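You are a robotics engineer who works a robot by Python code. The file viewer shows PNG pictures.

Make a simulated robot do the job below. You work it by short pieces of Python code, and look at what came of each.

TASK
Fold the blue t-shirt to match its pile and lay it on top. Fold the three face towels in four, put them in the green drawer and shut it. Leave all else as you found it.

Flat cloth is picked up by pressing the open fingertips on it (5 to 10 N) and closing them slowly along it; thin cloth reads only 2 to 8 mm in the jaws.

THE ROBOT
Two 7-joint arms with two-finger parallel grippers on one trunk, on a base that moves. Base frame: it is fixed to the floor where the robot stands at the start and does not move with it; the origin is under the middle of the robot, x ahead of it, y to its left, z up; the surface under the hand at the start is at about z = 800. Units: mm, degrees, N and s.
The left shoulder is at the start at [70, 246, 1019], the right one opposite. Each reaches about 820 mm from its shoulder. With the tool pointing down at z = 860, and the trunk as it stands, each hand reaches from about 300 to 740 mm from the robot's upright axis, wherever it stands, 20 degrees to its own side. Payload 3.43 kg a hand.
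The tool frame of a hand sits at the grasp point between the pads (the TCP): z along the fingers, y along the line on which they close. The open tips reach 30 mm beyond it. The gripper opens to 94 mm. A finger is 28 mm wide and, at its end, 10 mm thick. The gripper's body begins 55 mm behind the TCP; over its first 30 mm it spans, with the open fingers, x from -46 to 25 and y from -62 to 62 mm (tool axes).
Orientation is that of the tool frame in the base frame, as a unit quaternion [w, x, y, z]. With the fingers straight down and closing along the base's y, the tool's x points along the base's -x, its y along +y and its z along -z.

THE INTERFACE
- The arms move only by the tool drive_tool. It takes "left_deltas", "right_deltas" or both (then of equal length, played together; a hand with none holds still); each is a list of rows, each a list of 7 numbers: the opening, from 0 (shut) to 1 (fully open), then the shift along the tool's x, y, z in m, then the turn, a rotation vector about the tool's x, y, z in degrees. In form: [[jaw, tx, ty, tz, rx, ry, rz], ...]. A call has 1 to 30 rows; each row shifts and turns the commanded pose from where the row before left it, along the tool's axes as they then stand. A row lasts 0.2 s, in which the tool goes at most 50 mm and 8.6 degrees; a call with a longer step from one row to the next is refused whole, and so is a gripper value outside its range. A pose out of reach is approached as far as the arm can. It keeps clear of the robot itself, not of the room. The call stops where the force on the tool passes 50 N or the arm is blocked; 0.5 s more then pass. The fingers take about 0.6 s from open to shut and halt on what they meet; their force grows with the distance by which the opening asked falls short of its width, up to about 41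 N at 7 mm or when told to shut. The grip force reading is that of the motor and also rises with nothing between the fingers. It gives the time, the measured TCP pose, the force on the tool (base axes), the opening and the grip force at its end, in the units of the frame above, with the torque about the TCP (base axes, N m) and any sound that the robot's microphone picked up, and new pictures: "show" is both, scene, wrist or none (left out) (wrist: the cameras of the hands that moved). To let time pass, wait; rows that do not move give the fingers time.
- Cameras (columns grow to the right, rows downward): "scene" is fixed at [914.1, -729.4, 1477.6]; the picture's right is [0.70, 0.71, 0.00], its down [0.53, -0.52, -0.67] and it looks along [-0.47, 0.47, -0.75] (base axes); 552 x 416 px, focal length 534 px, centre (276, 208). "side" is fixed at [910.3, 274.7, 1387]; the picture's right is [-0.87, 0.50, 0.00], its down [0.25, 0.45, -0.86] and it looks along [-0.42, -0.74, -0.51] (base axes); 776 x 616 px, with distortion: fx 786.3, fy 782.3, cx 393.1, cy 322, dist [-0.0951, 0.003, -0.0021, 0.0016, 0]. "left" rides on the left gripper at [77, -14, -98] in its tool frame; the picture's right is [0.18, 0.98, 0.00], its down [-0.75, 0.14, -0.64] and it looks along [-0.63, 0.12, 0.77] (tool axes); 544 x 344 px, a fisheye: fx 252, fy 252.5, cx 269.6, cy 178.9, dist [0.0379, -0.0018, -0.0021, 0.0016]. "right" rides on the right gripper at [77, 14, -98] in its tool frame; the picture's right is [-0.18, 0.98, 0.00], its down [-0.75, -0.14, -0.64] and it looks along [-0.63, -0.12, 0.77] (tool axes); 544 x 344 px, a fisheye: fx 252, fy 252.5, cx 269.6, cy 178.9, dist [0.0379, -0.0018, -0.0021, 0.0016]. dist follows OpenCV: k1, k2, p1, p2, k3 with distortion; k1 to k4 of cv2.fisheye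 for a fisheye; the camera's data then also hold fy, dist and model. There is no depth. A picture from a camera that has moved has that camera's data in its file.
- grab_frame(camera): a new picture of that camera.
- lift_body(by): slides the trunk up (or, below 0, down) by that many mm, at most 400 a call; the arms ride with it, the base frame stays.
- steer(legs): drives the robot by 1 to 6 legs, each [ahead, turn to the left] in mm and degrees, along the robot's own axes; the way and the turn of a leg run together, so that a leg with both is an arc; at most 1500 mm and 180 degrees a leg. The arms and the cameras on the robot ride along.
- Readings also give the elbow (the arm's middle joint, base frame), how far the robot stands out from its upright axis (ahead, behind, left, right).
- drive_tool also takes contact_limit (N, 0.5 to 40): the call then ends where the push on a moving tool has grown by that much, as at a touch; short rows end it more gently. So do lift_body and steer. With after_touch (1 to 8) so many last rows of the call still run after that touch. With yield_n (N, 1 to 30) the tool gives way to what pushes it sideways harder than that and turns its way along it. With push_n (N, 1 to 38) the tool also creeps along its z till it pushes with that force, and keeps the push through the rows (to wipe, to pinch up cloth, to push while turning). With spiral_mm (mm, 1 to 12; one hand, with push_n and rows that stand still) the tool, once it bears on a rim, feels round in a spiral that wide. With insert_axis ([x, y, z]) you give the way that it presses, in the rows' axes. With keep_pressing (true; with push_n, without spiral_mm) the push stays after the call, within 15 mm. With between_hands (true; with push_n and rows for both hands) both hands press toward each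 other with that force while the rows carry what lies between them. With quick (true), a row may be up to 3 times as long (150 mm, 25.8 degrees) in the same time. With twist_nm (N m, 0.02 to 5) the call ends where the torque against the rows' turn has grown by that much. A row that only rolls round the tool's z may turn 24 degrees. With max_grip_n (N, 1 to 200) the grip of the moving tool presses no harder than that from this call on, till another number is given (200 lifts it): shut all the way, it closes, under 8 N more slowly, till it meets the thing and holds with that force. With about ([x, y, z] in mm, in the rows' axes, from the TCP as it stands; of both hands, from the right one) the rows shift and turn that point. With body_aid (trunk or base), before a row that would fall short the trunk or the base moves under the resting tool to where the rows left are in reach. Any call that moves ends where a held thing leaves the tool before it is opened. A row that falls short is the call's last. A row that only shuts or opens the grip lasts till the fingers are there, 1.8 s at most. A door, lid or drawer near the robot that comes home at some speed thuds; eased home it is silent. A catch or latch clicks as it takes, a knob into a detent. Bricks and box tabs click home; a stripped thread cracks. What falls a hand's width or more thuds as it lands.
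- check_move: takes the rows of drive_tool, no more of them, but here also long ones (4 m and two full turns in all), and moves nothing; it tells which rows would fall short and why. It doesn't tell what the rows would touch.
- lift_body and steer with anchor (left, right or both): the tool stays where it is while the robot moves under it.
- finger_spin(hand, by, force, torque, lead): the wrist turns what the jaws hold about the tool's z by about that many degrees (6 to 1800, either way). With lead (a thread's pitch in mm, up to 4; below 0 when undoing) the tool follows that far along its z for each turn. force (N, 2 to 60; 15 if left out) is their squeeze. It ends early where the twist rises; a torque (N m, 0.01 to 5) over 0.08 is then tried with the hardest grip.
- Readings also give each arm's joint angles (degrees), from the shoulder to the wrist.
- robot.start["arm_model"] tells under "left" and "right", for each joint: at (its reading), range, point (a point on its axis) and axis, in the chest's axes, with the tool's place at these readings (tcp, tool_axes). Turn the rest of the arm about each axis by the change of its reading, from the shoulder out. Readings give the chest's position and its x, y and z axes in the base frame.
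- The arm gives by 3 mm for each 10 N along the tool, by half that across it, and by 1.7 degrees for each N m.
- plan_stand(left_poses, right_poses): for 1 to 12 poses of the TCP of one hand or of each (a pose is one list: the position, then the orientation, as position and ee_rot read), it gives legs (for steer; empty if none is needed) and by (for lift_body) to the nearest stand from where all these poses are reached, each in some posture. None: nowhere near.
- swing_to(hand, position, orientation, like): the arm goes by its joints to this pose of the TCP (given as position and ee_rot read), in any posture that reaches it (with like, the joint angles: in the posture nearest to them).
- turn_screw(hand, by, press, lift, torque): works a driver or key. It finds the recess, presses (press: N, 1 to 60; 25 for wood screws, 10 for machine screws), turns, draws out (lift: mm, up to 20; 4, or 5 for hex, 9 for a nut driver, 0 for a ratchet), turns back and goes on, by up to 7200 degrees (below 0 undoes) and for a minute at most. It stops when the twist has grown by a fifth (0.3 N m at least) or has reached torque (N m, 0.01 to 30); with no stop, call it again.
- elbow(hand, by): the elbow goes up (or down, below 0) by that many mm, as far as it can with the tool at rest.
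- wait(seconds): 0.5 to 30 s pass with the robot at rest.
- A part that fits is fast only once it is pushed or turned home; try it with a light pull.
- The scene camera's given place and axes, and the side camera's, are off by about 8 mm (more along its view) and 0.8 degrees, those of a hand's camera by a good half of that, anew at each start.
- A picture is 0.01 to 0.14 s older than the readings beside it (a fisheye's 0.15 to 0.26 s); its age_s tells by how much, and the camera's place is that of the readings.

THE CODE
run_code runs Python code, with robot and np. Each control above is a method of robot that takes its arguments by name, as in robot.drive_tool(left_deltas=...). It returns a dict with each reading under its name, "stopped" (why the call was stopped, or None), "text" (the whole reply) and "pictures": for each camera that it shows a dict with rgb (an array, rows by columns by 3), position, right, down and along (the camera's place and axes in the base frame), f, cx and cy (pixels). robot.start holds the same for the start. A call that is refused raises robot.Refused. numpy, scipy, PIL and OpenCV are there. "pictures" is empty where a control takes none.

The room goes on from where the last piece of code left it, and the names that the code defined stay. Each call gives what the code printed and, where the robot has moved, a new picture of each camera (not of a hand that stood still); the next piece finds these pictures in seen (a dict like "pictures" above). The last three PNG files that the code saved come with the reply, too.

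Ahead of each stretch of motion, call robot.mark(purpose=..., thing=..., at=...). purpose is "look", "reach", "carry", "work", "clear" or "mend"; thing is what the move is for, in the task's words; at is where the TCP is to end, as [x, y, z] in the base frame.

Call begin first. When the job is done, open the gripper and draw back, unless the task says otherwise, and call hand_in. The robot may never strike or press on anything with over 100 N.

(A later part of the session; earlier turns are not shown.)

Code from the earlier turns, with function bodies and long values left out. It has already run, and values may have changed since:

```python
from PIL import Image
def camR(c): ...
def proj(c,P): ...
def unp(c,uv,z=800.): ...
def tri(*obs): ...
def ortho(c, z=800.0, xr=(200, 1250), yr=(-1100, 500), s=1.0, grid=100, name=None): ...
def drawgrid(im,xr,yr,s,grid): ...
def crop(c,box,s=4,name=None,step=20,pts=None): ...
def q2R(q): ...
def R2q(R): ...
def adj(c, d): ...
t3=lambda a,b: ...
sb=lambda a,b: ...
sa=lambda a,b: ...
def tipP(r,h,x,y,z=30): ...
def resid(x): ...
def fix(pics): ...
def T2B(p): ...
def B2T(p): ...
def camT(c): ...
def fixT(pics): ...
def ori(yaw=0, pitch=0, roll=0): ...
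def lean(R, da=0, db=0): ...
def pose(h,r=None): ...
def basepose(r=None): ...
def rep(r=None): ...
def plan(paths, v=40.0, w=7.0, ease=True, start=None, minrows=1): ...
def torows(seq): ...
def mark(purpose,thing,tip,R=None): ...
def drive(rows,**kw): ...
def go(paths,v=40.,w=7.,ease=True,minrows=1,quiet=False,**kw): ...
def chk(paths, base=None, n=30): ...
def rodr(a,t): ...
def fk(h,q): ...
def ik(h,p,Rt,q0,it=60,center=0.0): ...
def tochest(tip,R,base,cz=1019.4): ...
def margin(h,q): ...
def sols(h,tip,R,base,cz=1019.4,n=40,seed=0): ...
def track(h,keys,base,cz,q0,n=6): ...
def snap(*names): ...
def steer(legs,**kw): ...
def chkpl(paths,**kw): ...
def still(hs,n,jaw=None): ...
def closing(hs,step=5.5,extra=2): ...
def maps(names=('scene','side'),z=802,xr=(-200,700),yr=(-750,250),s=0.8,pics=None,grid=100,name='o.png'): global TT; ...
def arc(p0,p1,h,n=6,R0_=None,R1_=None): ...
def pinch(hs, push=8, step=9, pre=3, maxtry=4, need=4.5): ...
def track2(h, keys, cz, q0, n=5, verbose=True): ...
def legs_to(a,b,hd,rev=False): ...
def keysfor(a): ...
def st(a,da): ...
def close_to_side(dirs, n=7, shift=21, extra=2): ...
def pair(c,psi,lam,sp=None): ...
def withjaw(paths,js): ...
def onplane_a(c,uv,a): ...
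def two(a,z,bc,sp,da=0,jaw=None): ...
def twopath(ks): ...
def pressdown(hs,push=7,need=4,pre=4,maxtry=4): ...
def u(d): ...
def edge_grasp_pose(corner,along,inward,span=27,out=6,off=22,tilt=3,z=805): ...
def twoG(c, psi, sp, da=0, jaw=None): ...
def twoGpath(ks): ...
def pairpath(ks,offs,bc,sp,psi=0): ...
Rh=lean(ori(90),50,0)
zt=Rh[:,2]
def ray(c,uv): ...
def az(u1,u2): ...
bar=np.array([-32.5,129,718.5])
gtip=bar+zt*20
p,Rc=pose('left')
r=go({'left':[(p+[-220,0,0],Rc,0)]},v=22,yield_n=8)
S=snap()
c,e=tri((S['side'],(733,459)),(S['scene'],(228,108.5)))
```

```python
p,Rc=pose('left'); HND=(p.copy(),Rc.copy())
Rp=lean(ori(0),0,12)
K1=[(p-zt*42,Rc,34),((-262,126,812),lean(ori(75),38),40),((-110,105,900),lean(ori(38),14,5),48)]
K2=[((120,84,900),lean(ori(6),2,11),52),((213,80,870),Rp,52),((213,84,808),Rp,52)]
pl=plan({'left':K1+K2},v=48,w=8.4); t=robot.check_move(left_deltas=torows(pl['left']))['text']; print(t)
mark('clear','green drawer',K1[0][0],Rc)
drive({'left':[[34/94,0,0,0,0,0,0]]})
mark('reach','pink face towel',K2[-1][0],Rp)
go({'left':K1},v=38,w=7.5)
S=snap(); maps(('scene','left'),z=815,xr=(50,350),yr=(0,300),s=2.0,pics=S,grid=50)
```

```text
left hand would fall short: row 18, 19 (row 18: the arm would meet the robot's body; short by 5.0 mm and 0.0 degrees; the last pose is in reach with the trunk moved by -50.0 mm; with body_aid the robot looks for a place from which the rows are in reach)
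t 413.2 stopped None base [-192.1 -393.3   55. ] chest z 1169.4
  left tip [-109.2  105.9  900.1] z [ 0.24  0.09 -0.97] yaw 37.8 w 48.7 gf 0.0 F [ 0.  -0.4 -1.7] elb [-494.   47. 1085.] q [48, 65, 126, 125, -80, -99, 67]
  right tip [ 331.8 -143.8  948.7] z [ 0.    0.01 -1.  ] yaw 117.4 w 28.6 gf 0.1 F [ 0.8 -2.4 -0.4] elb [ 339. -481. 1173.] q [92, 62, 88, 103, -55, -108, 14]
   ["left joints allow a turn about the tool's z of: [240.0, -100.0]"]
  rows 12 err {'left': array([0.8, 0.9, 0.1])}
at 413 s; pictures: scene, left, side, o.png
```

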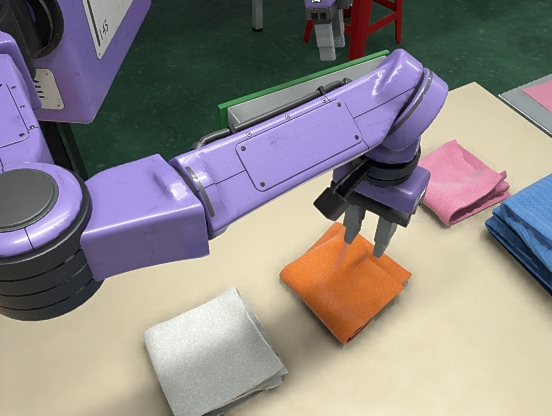

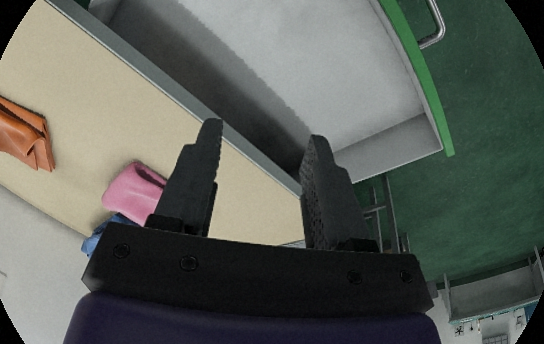

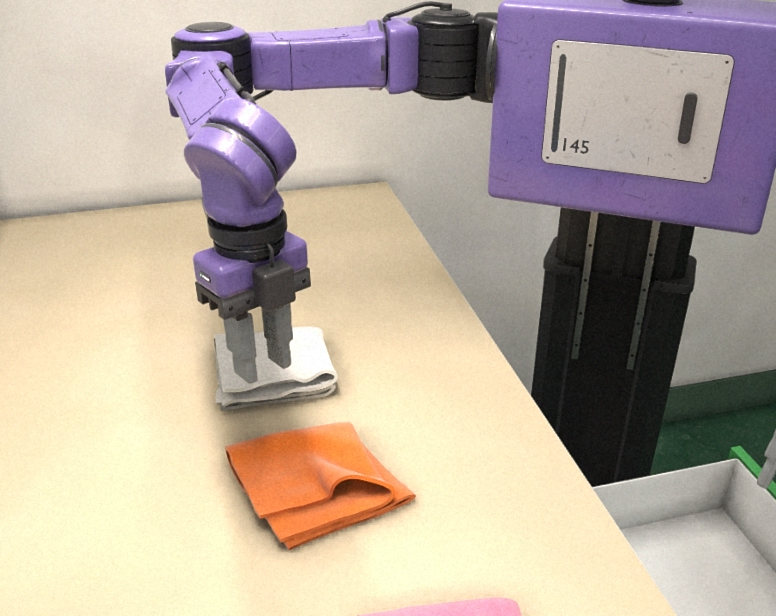

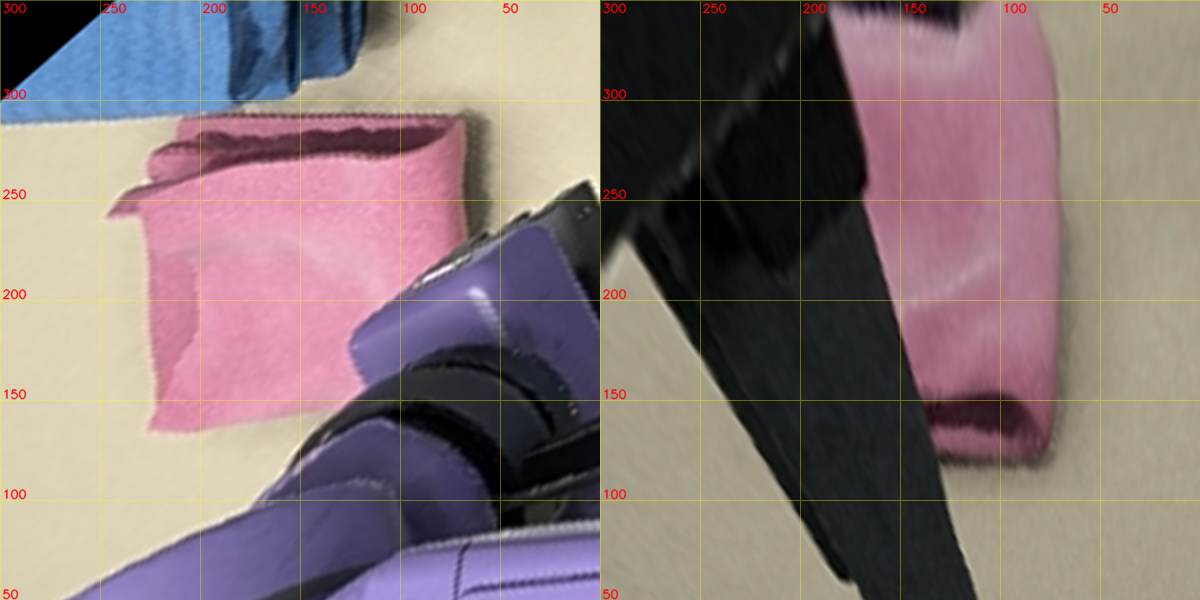

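```python
steer([[0,-30]])
S=snap(); maps(('scene','left'),z=815,xr=(50,350),yr=(0,300),s=2.0,pics=S,grid=50)
K2=[((205,72,872),Rp,52),((213,84,810),Rp,52)]
chkpl({'left':K2+[((213,100,900),Rp,0),((-110,280,900),ori(0),0),((-110,270,830),ori(0),0),((-110,140,700),ori(0),0)]},v=48,w=8)
```

```text
t 415.3 stopped None base [-193.8 -395.2   24.8] chest z 1169.4
  left tip [128.9  -3.7 899.7] z [ 0.25 -0.05 -0.97] yaw 7.1 w 48.7 gf 0.2 F [ 0.4 -0.7 -1.9] elb [-234.  139. 1085.] q [47, 65, 126, 125, -80, -98, 66]
  right tip [ 385.8 -440.4  948.5] z [ 0.  0. -1.] yaw 87.4 w 28.6 gf 0.0 F [-0.2 -2.  -0.5] elb [ 224. -736. 1173.] q [92, 62, 88, 103, -55, -108, 14]
21 every row is in reach
at 415 s; pictures: scene, right, left, side, o.png
```

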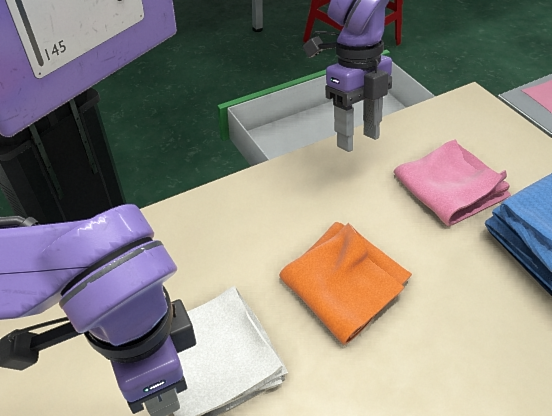

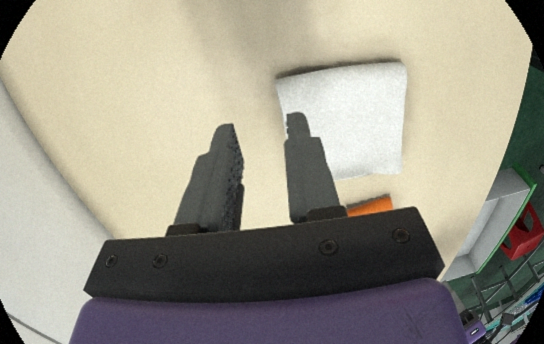

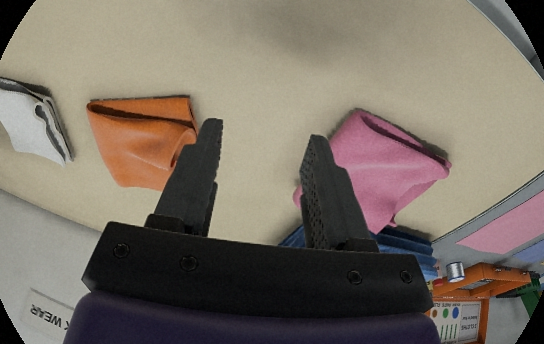

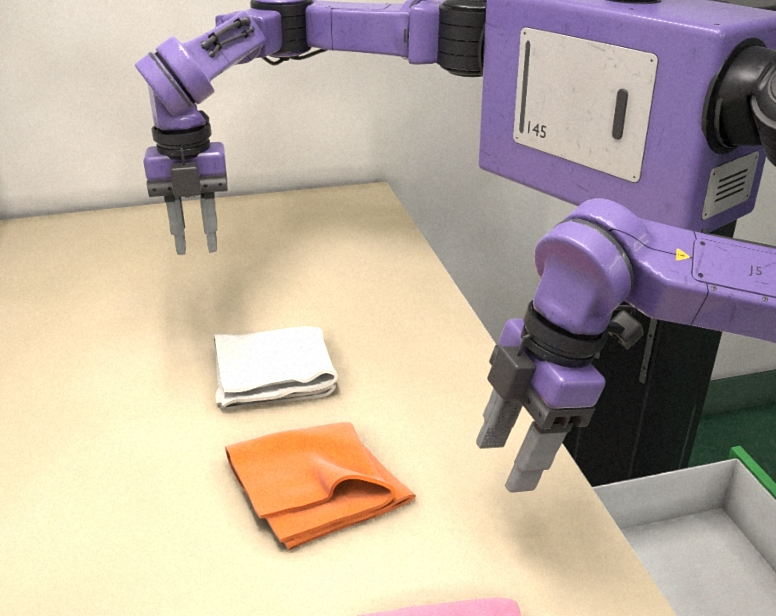

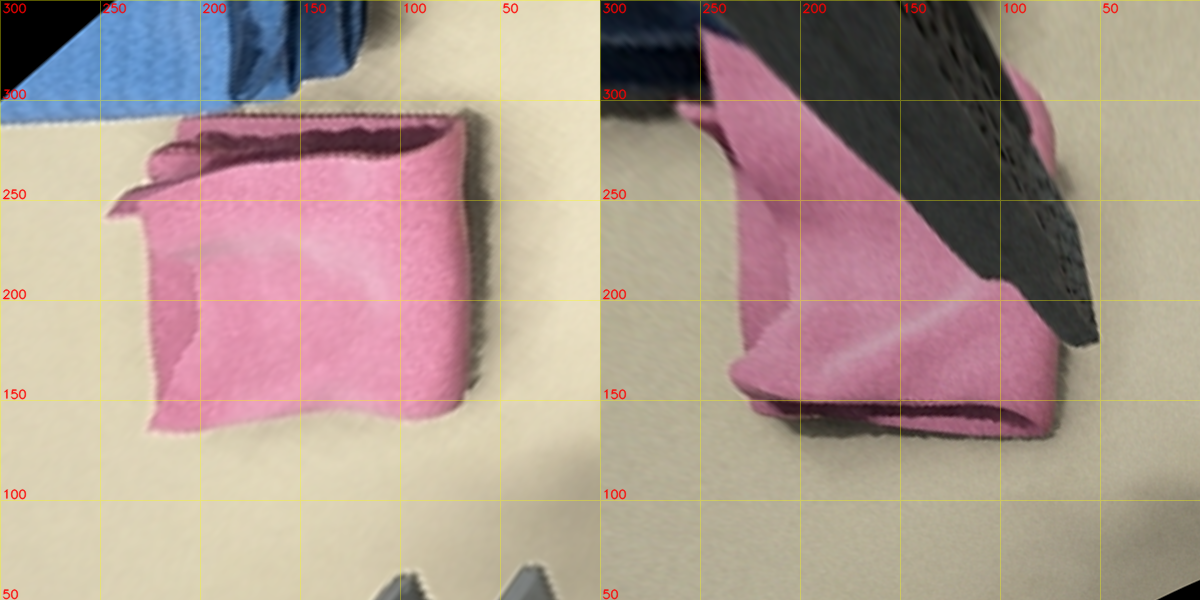

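```python
Rp=lean(ori(0),0,9)
mark('reach','pink face towel',(214,82,808),Rp)
go({'left':[((200,66,872),Rp,52),((214,82,811),Rp,52)]},v=32,w=7); pressdown(['left'],push=7)
S=snap('left','scene'); Image.fromarray(np.hstack([crop(S['left'],(170,10,430,240),3),crop(S['scene'],(370,100,543,253),4.51)[:690]])).save('c1.png')
```

```text
t 417.4 stopped None base [-193.8 -395.2   24.8] chest z 1168.8
  left tip [213.4  81.9 811.4] z [-0.    0.16 -0.99] yaw 0.1 w 51.6 gf 0.1 F [-0.6 -1.5 -0.6] elb [-117.   99. 1051.] q [58, 41, 113, 84, -87, -110, 49]
  right tip [ 385.9 -440.6  948.4] z [ 0.    0.01 -1.  ] yaw 87.4 w 28.6 gf 0.0 F [-0.6 -2.2 -0.4] elb [ 224. -736. 1172.] q [92, 62, 88, 103, -55, -108, 14]
   ["left joints allow a turn about the tool's z of: [220.0, -120.0]"]
  rows 7 err {'left': array([-0.6, -0.1,  0.4])}
  press {'left': 6.2} {'left': array([213.7,  82.7, 806.9])}
at 418 s; pictures: scene, left, side, c1.png
```

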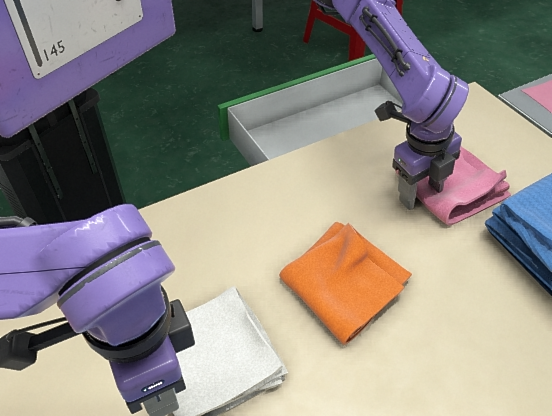

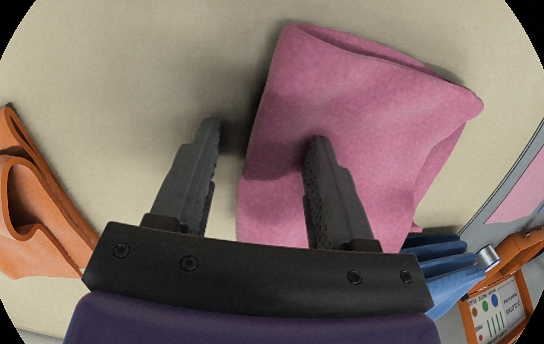

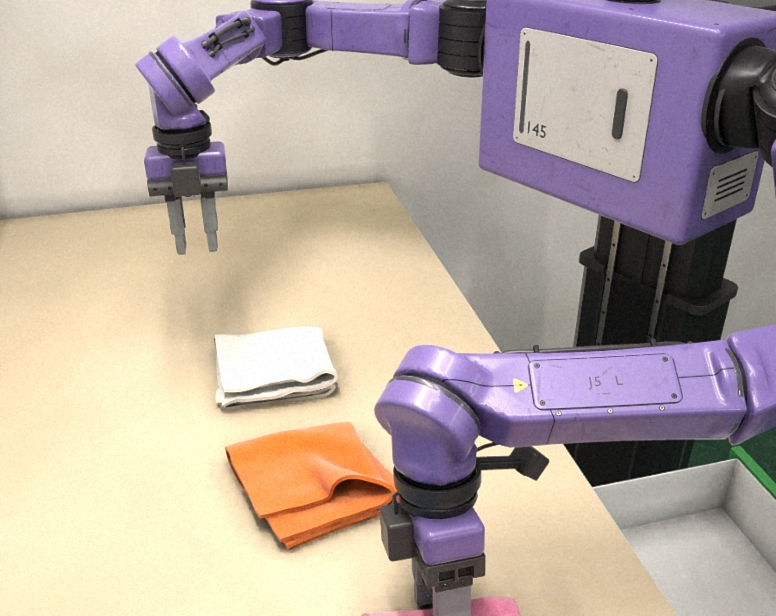

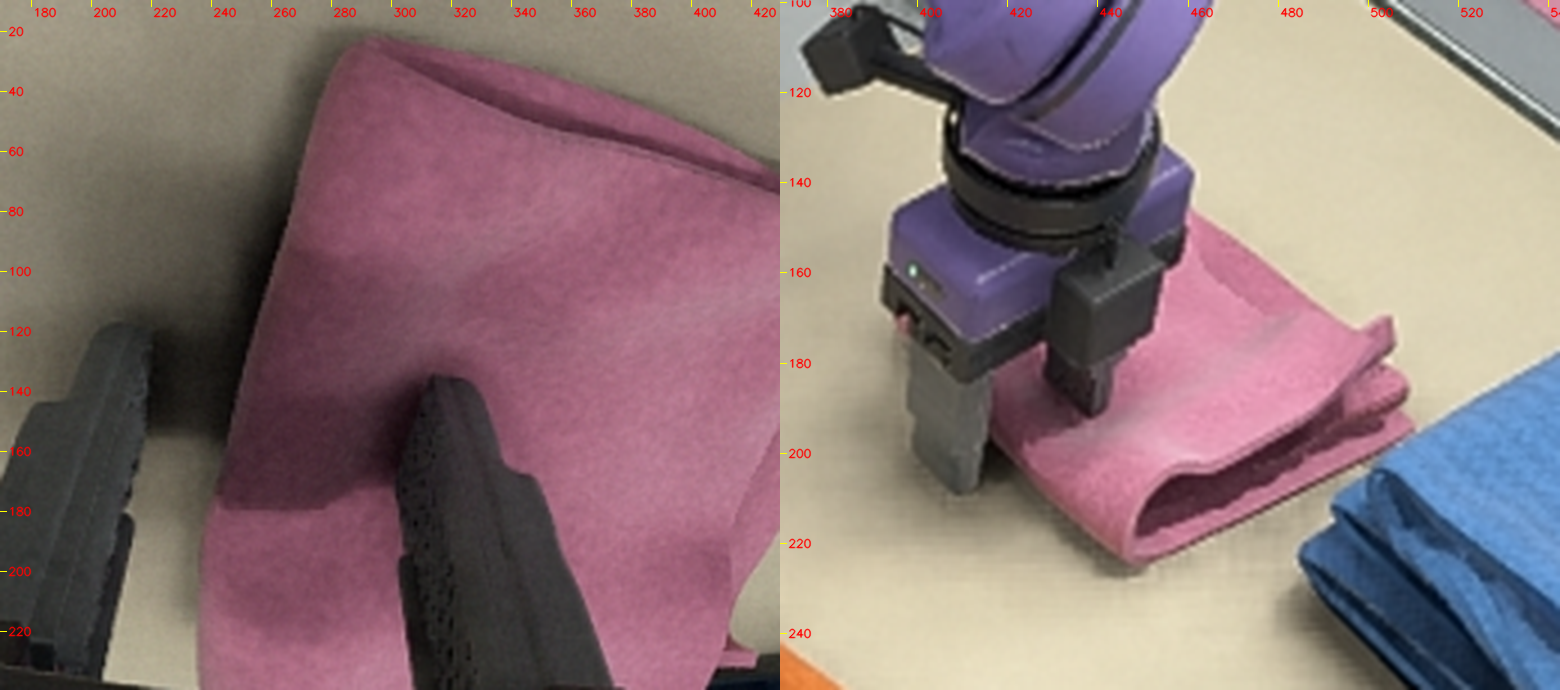

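```python
mark('work','pink face towel',pose('left')[0]+[0,19,0],Rp)
r=drive(close_to_side({'left':u(90)},n=6,shift=19,extra=1),push_n=7); rep()
S=snap('left','scene'); Image.fromarray(np.hstack([crop(S['left'],(170,10,430,240),3),crop(S['scene'],(370,100,543,253),4.51)[:690]])).save('c1.png')
```

```text
t 420.2 stopped None base [-193.8 -395.2   24.8] chest z 1168.8
  left tip [214.1 101.  810.6] z [ 0.    0.16 -0.99] yaw -0.1 w 9.8 gf 39.1 F [-0.1 -3.1  4.8] elb [-119.  102. 1055.] q [58, 41, 113, 81, -88, -108, 45]
  right tip [ 385.5 -441.5  948.6] z [ 0.    0.01 -1.  ] yaw 87.4 w 28.6 gf 0.1 F [-0.1 -2.2 -0.1] elb [ 224. -736. 1172.] q [92, 62, 88, 103, -55, -108, 14]
   ['left_mean force: [-1.39, -3.08, 5.43]', 'right_mean force: [-0.93, -2.11, -0.18]', "left joints allow a turn about the tool's z of: [210.0, -120.0]"]
at 420 s; pictures: scene, left, side, c1.png
```

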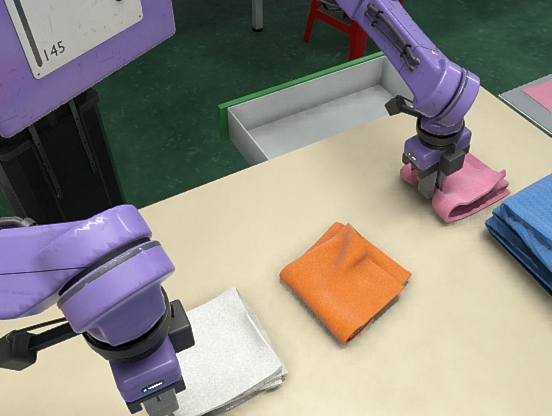

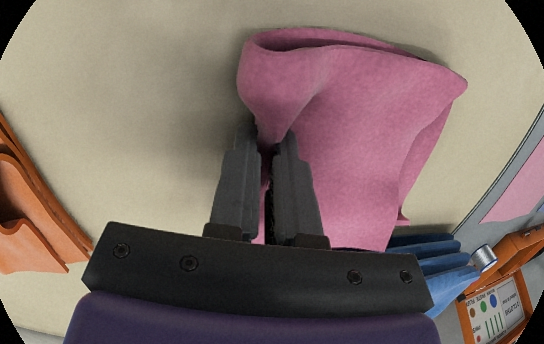

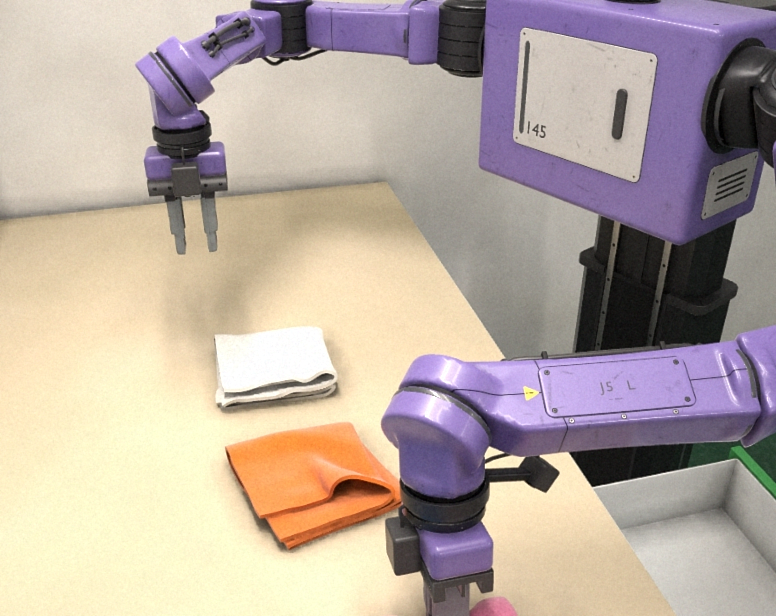

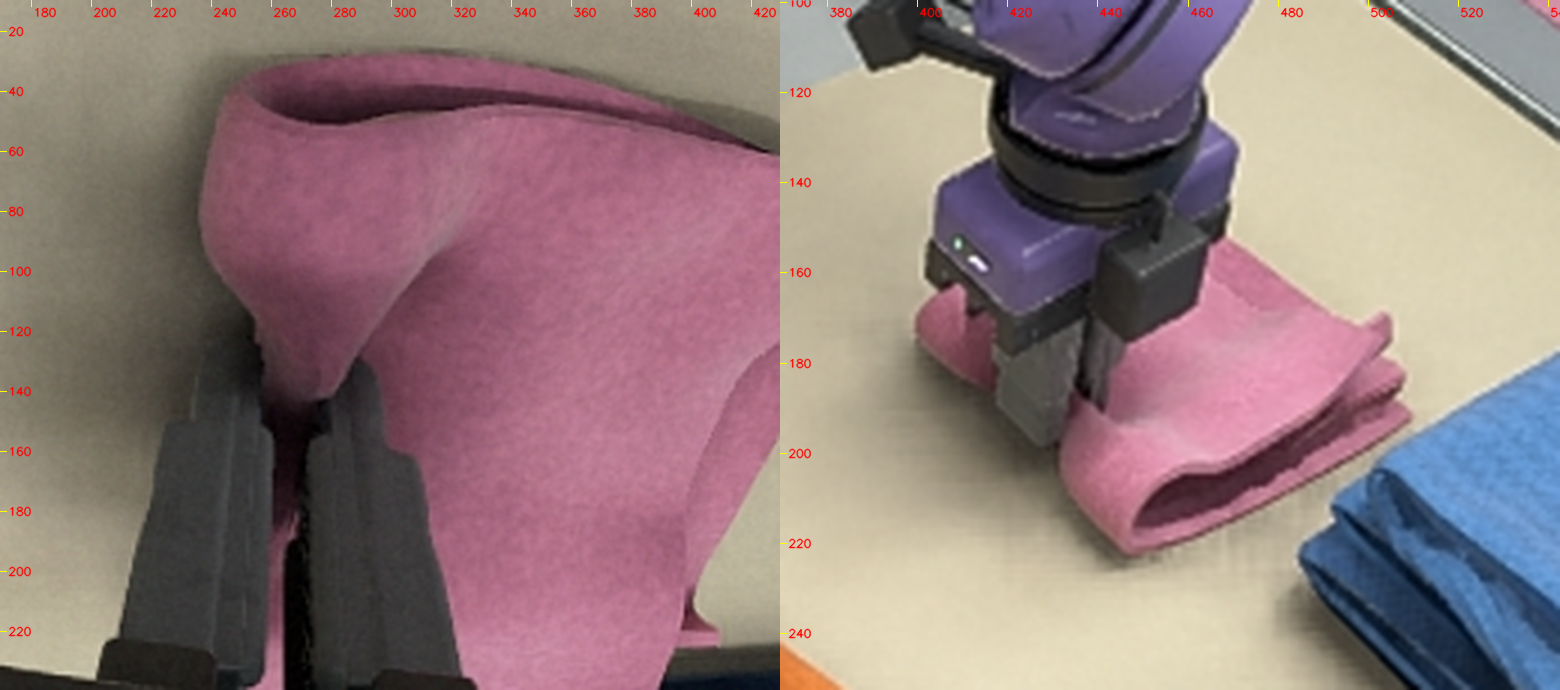

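```python
mark('carry','pink face towel',(-110,150,700),Rp)
go({'left':[((210,112,860),Rp,0),((190,135,935),lean(ori(0),0,12),0),((120,165,965),lean(ori(0),0,12),0)]},v=26,w=6)
S=snap('left','scene'); Image.fromarray(np.hstack([crop(S['left'],(170,10,430,240),3),crop(S['scene'],(360,30,533,183),4.51)[:690]])).save('c1.png')
```

```text
t 422.8 stopped None base [-193.8 -395.2   24.8] chest z 1169.1
  left tip [120.4 165.  960.7] z [-0.    0.21 -0.98] yaw 0.2 w 9.4 gf 36.9 F [-0.2 -0.7 -3. ] elb [-211.  147. 1128.] q [69, 65, 116, 102, -65, -126, 52]
  right tip [ 386.  -440.3  948.3] z [ 0.    0.01 -1.  ] yaw 87.4 w 28.6 gf 0.0 F [-0.2 -2.6 -0.4] elb [ 224. -736. 1173.] q [92, 62, 88, 103, -55, -108, 14]
   ["left joints allow a turn about the tool's z of: [230.0, -120.0]"]
  rows 10 err {'left': array([ 0.4, -0. , -4.3])}
at 423 s; pictures: scene, left, side, c1.png
```

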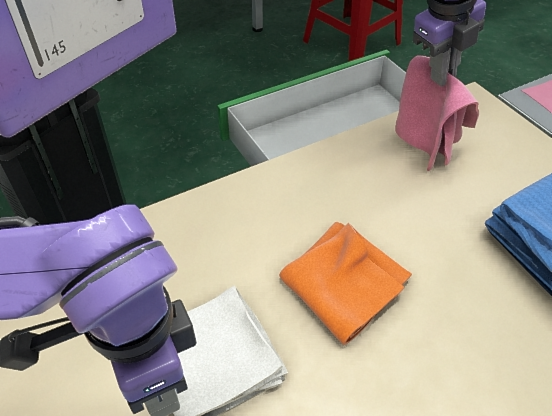

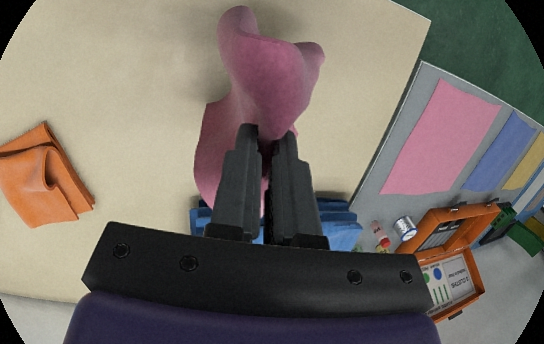

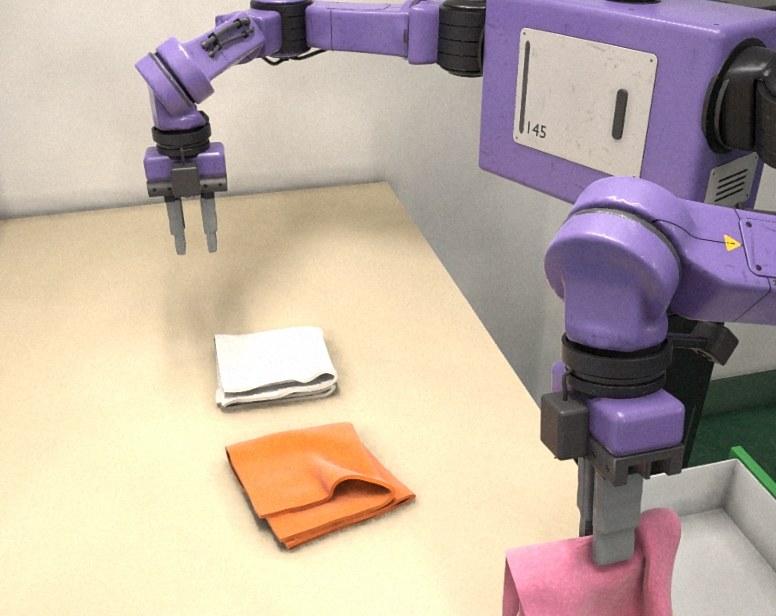

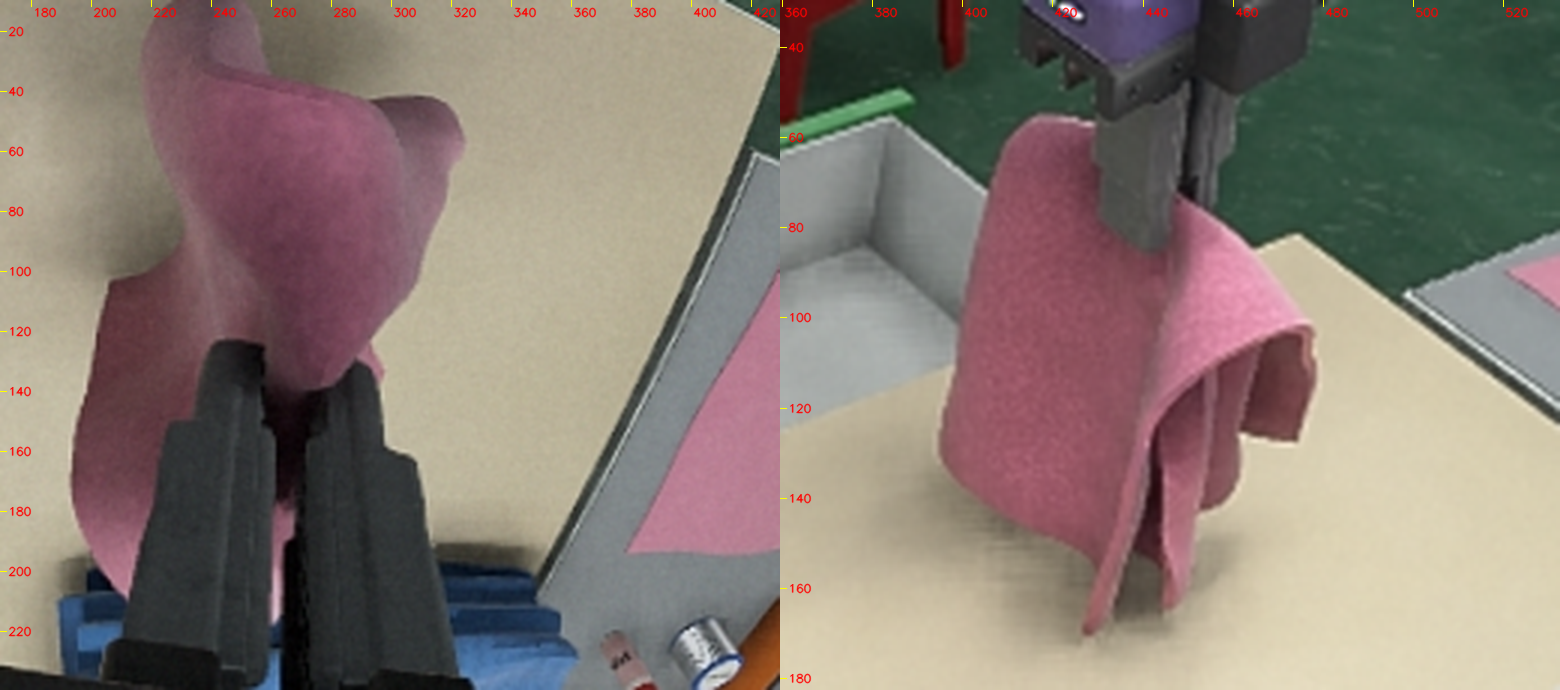

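```python
S=snap(); g=pose('left')[0]
for nm,uv in [('bot far',(428,170)),('in1',(447,164)),('in2',(456,141)),('top far',(474,127)),('bulge',(396,131)),('near top',(415,57)),('fold far',(465,103))]:
    print(nm,[(unp(S['scene'],uv,z).round().astype(int).tolist(),int(np.linalg.norm(unp(S['scene'],uv,z)-g))) for z in (810,830,850,870,930,960)])
crop(S['left'],(160,0,380,240),4,'c1.png'); crop(S['scene'],(370,30,500,190),6,'c2.png')
```

```text
bot far [([172, 130, 810], 163), ([186, 112, 830], 155), ([200, 95, 850], 153), ([213, 77, 870], 156), ([255, 24, 930], 196), ([276, -2, 960], 227)]
in1 [([177, 171, 810], 160), ([190, 152, 830], 148), ([204, 133, 850], 142), ([218, 114, 870], 142), ([259, 58, 930], 177), ([279, 29, 960], 208)]
in2 [([137, 228, 810], 164), ([152, 208, 830], 141), ([167, 187, 850], 122), ([181, 167, 870], 109), ([226, 105, 930], 125), ([248, 74, 960], 156)]
top far [([123, 288, 810], 194), ([138, 265, 830], 165), ([153, 243, 850], 139), ([169, 221, 870], 116), ([214, 153, 930], 99), ([237, 120, 960], 125)]
bulge [([59, 147, 810], 163), ([76, 129, 830], 142), ([93, 111, 850], 126), ([110, 93, 870], 116), ([162, 38, 930], 136), ([188, 11, 960], 168)]
near top [([-124, 345, 810], 338), ([-101, 321, 830], 300), ([-78, 297, 850], 262), ([-56, 273, 870], 225), ([13, 200, 930], 117), ([47, 164, 960], 73)]
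fold far [([57, 326, 810], 229), ([74, 302, 830], 195), ([92, 279, 850], 161), ([109, 255, 870], 128), ([161, 185, 930], 54), ([187, 149, 960], 68)]
at 425 s; pictures: c1.png, c2.png
```

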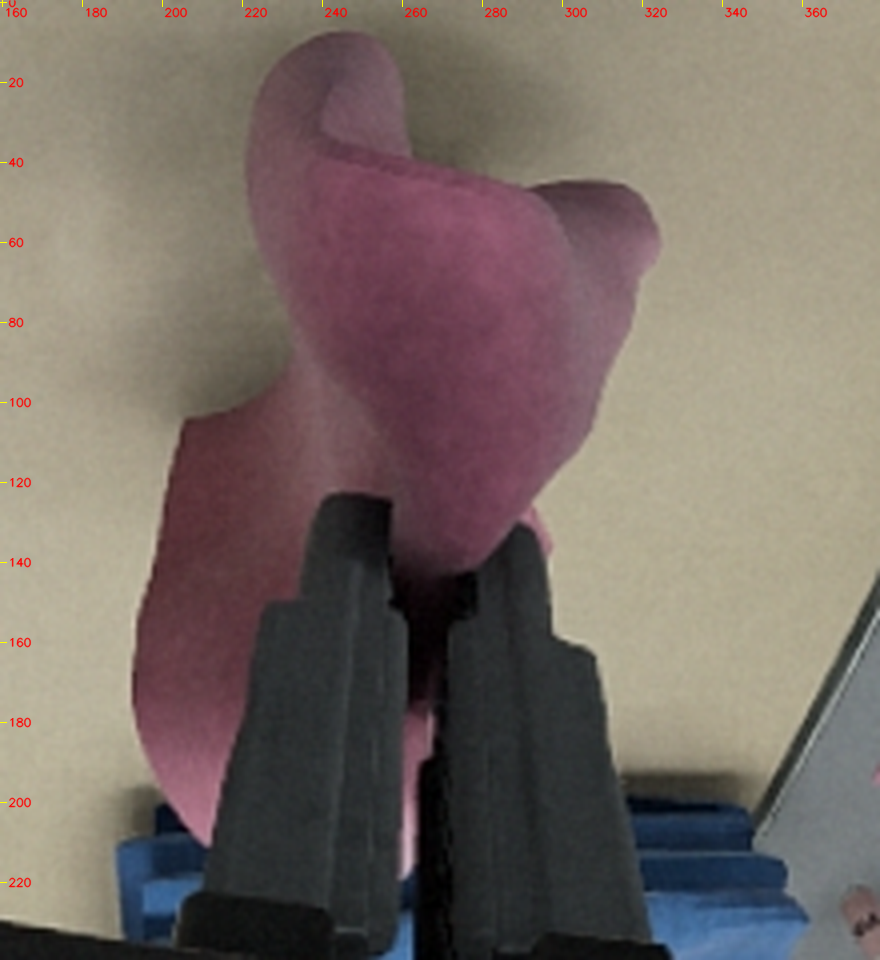

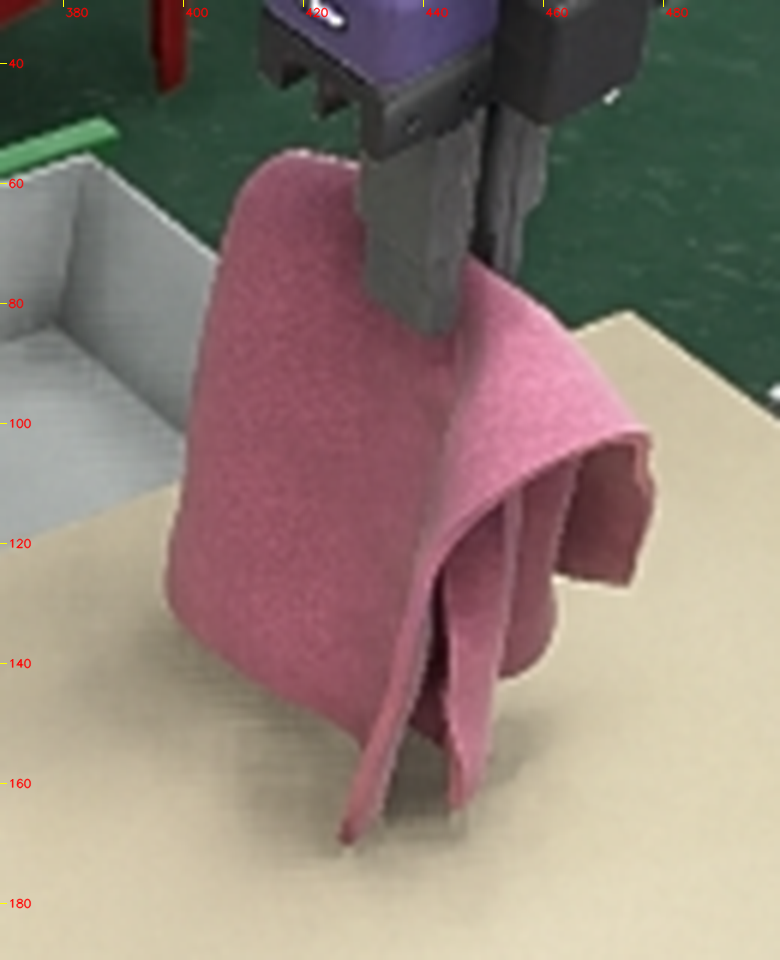

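```python
print(tri((S['left'],(421,62)),(S['scene'],(498,95))), unp(S['left'],(543,122),800).round(), unp(S['left'],(429,19),800).round())
L_=lambda db:lean(ori(0),0,db)
A=-108
KA=[((-40,300,955),L_(18),0),((A,392,920),L_(24),0),((A,396,858),L_(26),0),((A,340,808),L_(26),0)]
KB=[((A,290,772),L_(24),0),((A,245,738),L_(22),0),((A,195,714),L_(18),0)]
KC=[((A,100,706),L_(12),0),((A,-8,702),L_(5),0)]
chkpl({'left':KA+KB+KC},v=48,w=8)
```

```text
(array([ 60.5, 420.3, 799.2]), array([0.8, 0.8])) [  48. 1061.  800.] [ -2. 405. 800.]
19 every row is in reach
at 425 s; pictures: scene, side
```

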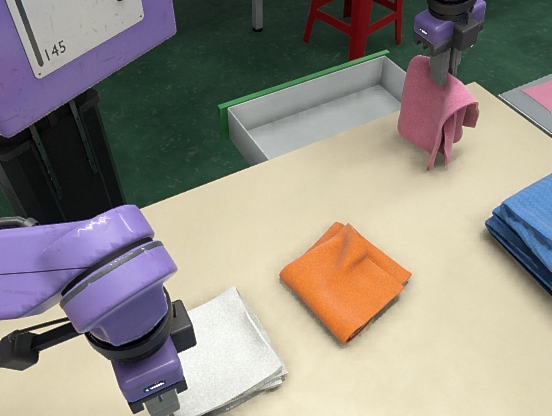

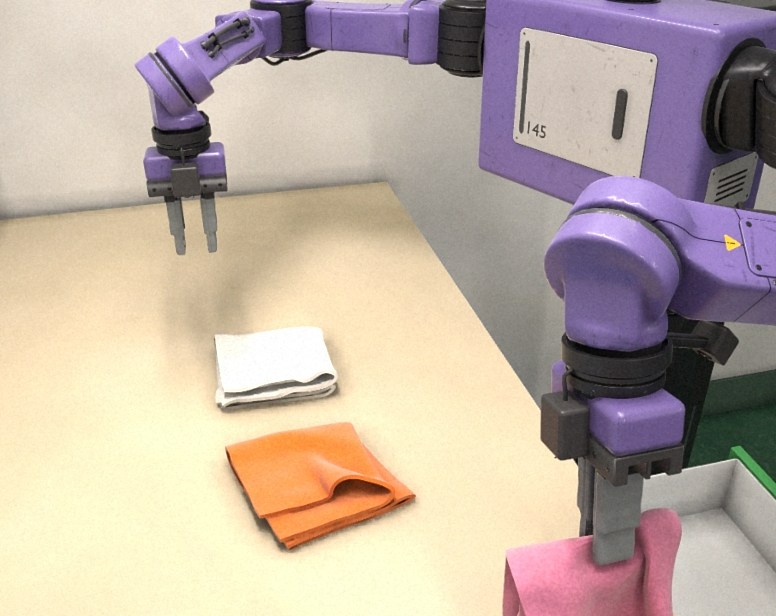

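```python
mark('carry','pink face towel',KC[-1][0],KC[-1][1])
go({'left':KA+KB[:1]},v=30,w=6)
S=snap('left','scene'); Image.fromarray(np.hstack([crop(S['left'],(170,10,430,240),3),crop(S['scene'],(300,0,473,153),4.51)[:690]])).save('c1.png')
```

```text
t 429.8 stopped None base [-193.8 -395.2   24.8] chest z 1168.5
  left tip [-108.5  290.2  773.2] z [-0.    0.41 -0.91] yaw 0.0 w 9.1 gf 36.2 F [-0.7 -0.4 -2.7] elb [-364.  121. 1176.] q [51, 98, 92, 109, -112, -62, 24]
  right tip [ 385.9 -440.3  948.4] z [ 0.    0.01 -1.  ] yaw 87.4 w 28.6 gf 0.1 F [-0.6 -2.2 -0.4] elb [ 224. -736. 1172.] q [92, 62, 88, 103, -55, -108, 14]
   ["left joints allow a turn about the tool's z of: [190.0, -150.0]"]
  rows 20 err {'left': array([-0.5,  0.2,  1.2])}
at 430 s; pictures: scene, left, side, c1.png
```

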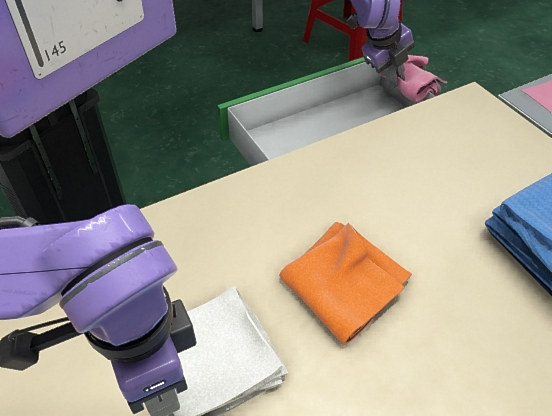

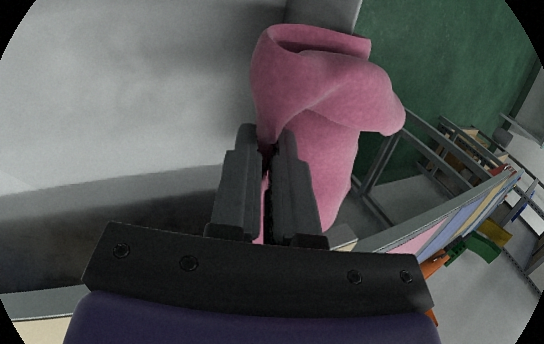

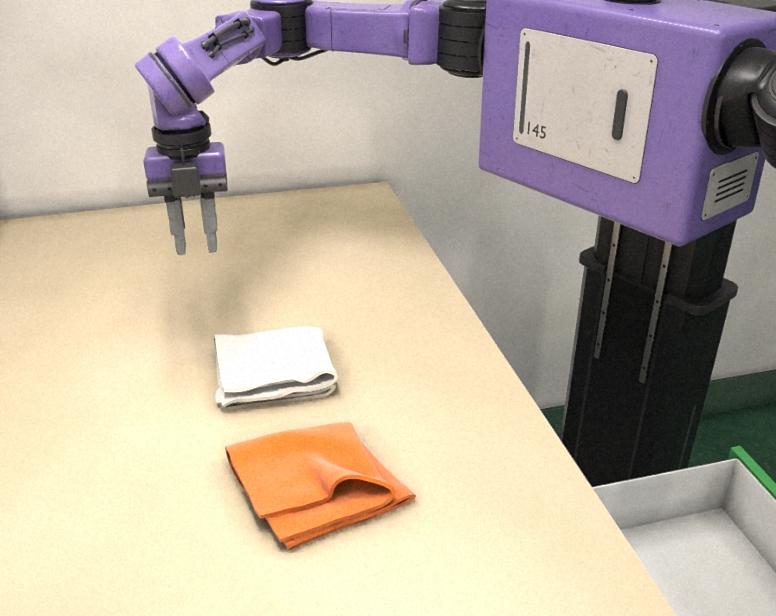

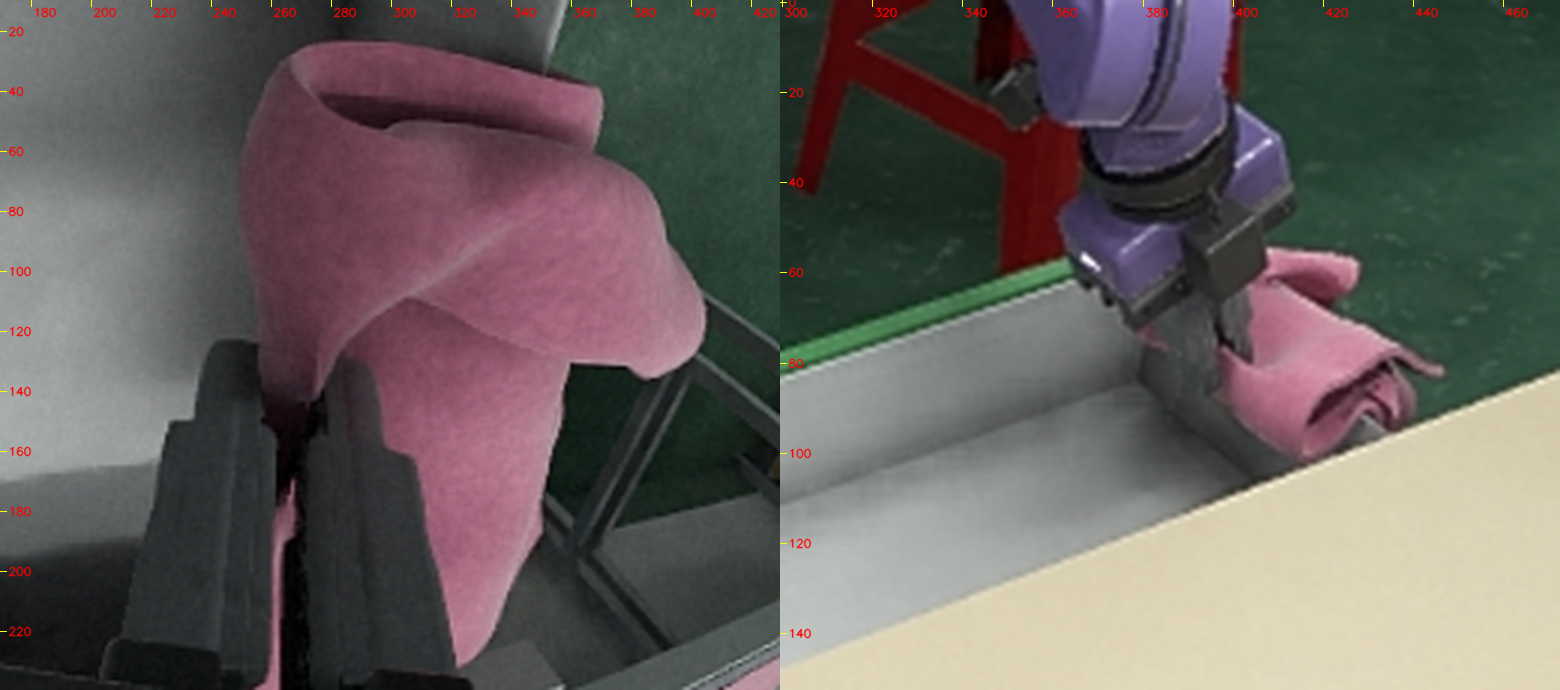

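```python
go({'left':KB[1:]+KC},v=24,w=6)
S=snap('left','scene','side'); Image.fromarray(np.hstack([crop(S['left'],(170,0,470,240),3),crop(S['side'],(576,436,776,616),4)])).save('c1.png')
```

```text
t 434.0 stopped None base [-193.8 -395.2   24.8] chest z 1169.3
  left tip [-108.8   -8.3  702.9] z [ 0.    0.09 -1.  ] yaw 0.2 w 9.1 gf 36.2 F [-0.4  0.3 -0.5] elb [-325.  132. 1123.] q [38, 85, 85, 135, -125, -71, 63]
  right tip [ 385.9 -440.5  948.4] z [ 0.    0.01 -1.  ] yaw 87.4 w 28.6 gf 0.1 F [-0.4 -2.4 -0.4] elb [ 224. -736. 1173.] q [92, 62, 88, 103, -55, -108, 14]
   ["left joints allow a turn about the tool's z of: [230.0, -110.0]"]
  rows 15 err {'left': array([-0.8, -0.3,  0.9])}
at 434 s; pictures: scene, left, side, c1.png
```

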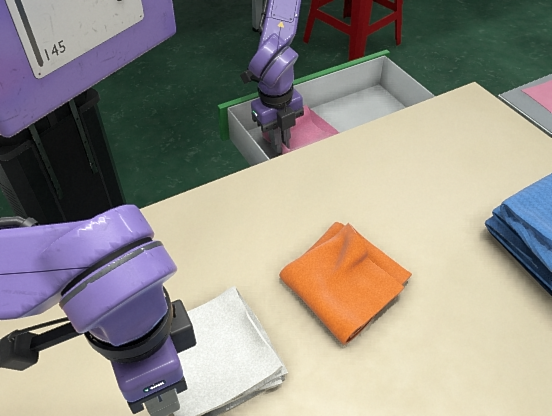

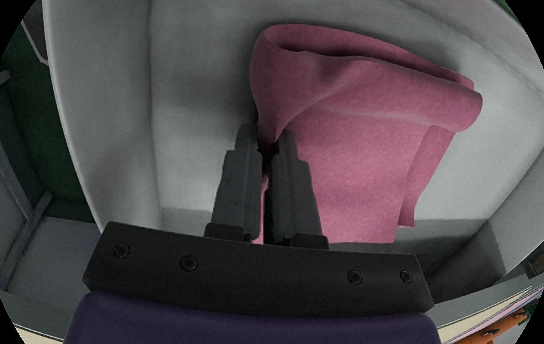

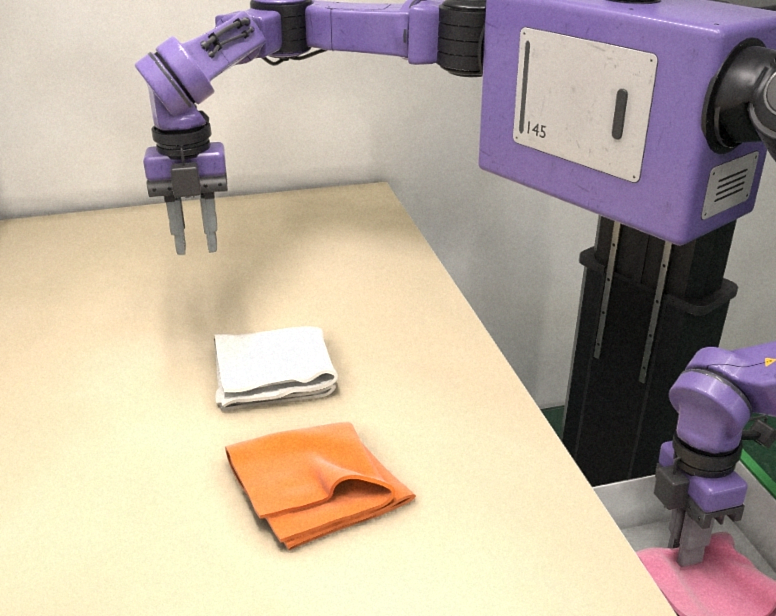

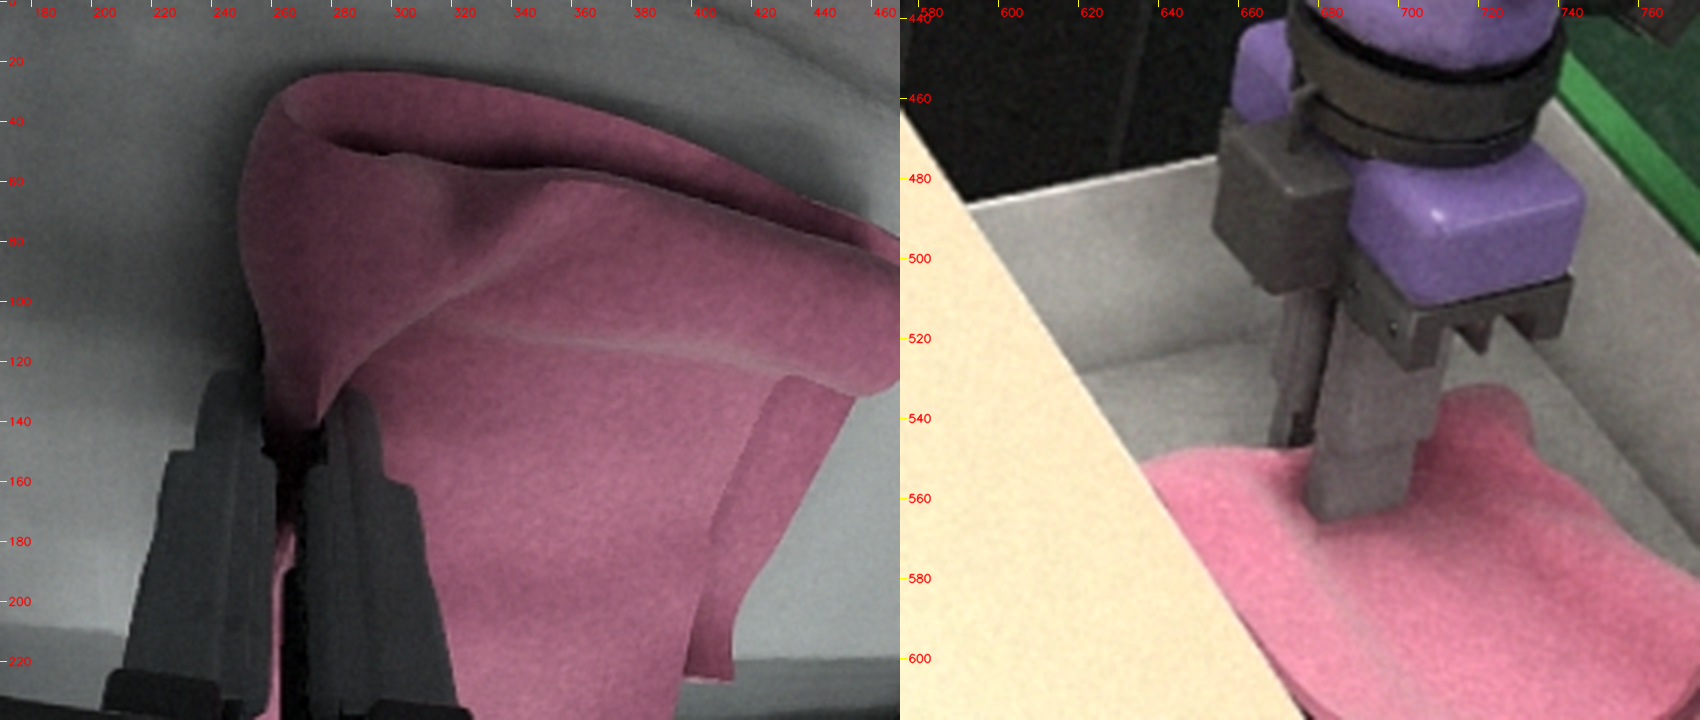

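```python
p,Rc=pose('left')
mark('clear','pink face towel',(-100,-25,860),Rc)
go({'left':[(p+[0,-8,0],Rc,28)]},minrows=3,quiet=True)
go({'left':[(p+[0,-22,8],Rc,28),(p+[0,-24,50],Rc,30),((-95,-25,860),lean(ori(4),0,5),44)]},v=28,w=6)
S=snap('left','scene','side'); Image.fromarray(np.hstack([crop(S['left'],(170,0,470,240),3),crop(S['side'],(576,436,776,616),4)])).save('c1.png')
maps(('scene','left'),z=700,xr=(-250,50),yr=(-100,350),s=1.5,pics=S,grid=50)
```

```text
t 436.4 stopped None base [-193.8 -395.2   24.8] chest z 1169.3
  left tip [-108.   -31.8  747.4] z [ 0.    0.09 -1.  ] yaw 0.4 w 28.3 gf 0.1 F [-0.5 -0.4 -2.2] elb [-333.  131. 1137.] q [41, 88, 86, 144, -120, -79, 67]
  right tip [ 385.9 -440.2  948.3] z [ 0.    0.01 -1.  ] yaw 87.4 w 28.6 gf 0.1 F [-0.5 -2.4 -0.4] elb [ 224. -736. 1173.] q [92, 62, 88, 103, -55, -108, 14]
   ['left hand out of reach, approached as far as the arm can: row 3 (row 3: joint 4 at its end (1 is at the shoulder); short by 4.0 mm and 0.0 degrees)', "left joints allow a turn about the tool's z of: [240.0, -100.0]"]
  rows 8 err {'left': array([ -13. ,   -6.8, -112.6])}
at 436 s; pictures: scene, left, side, c1.png, o.png
```

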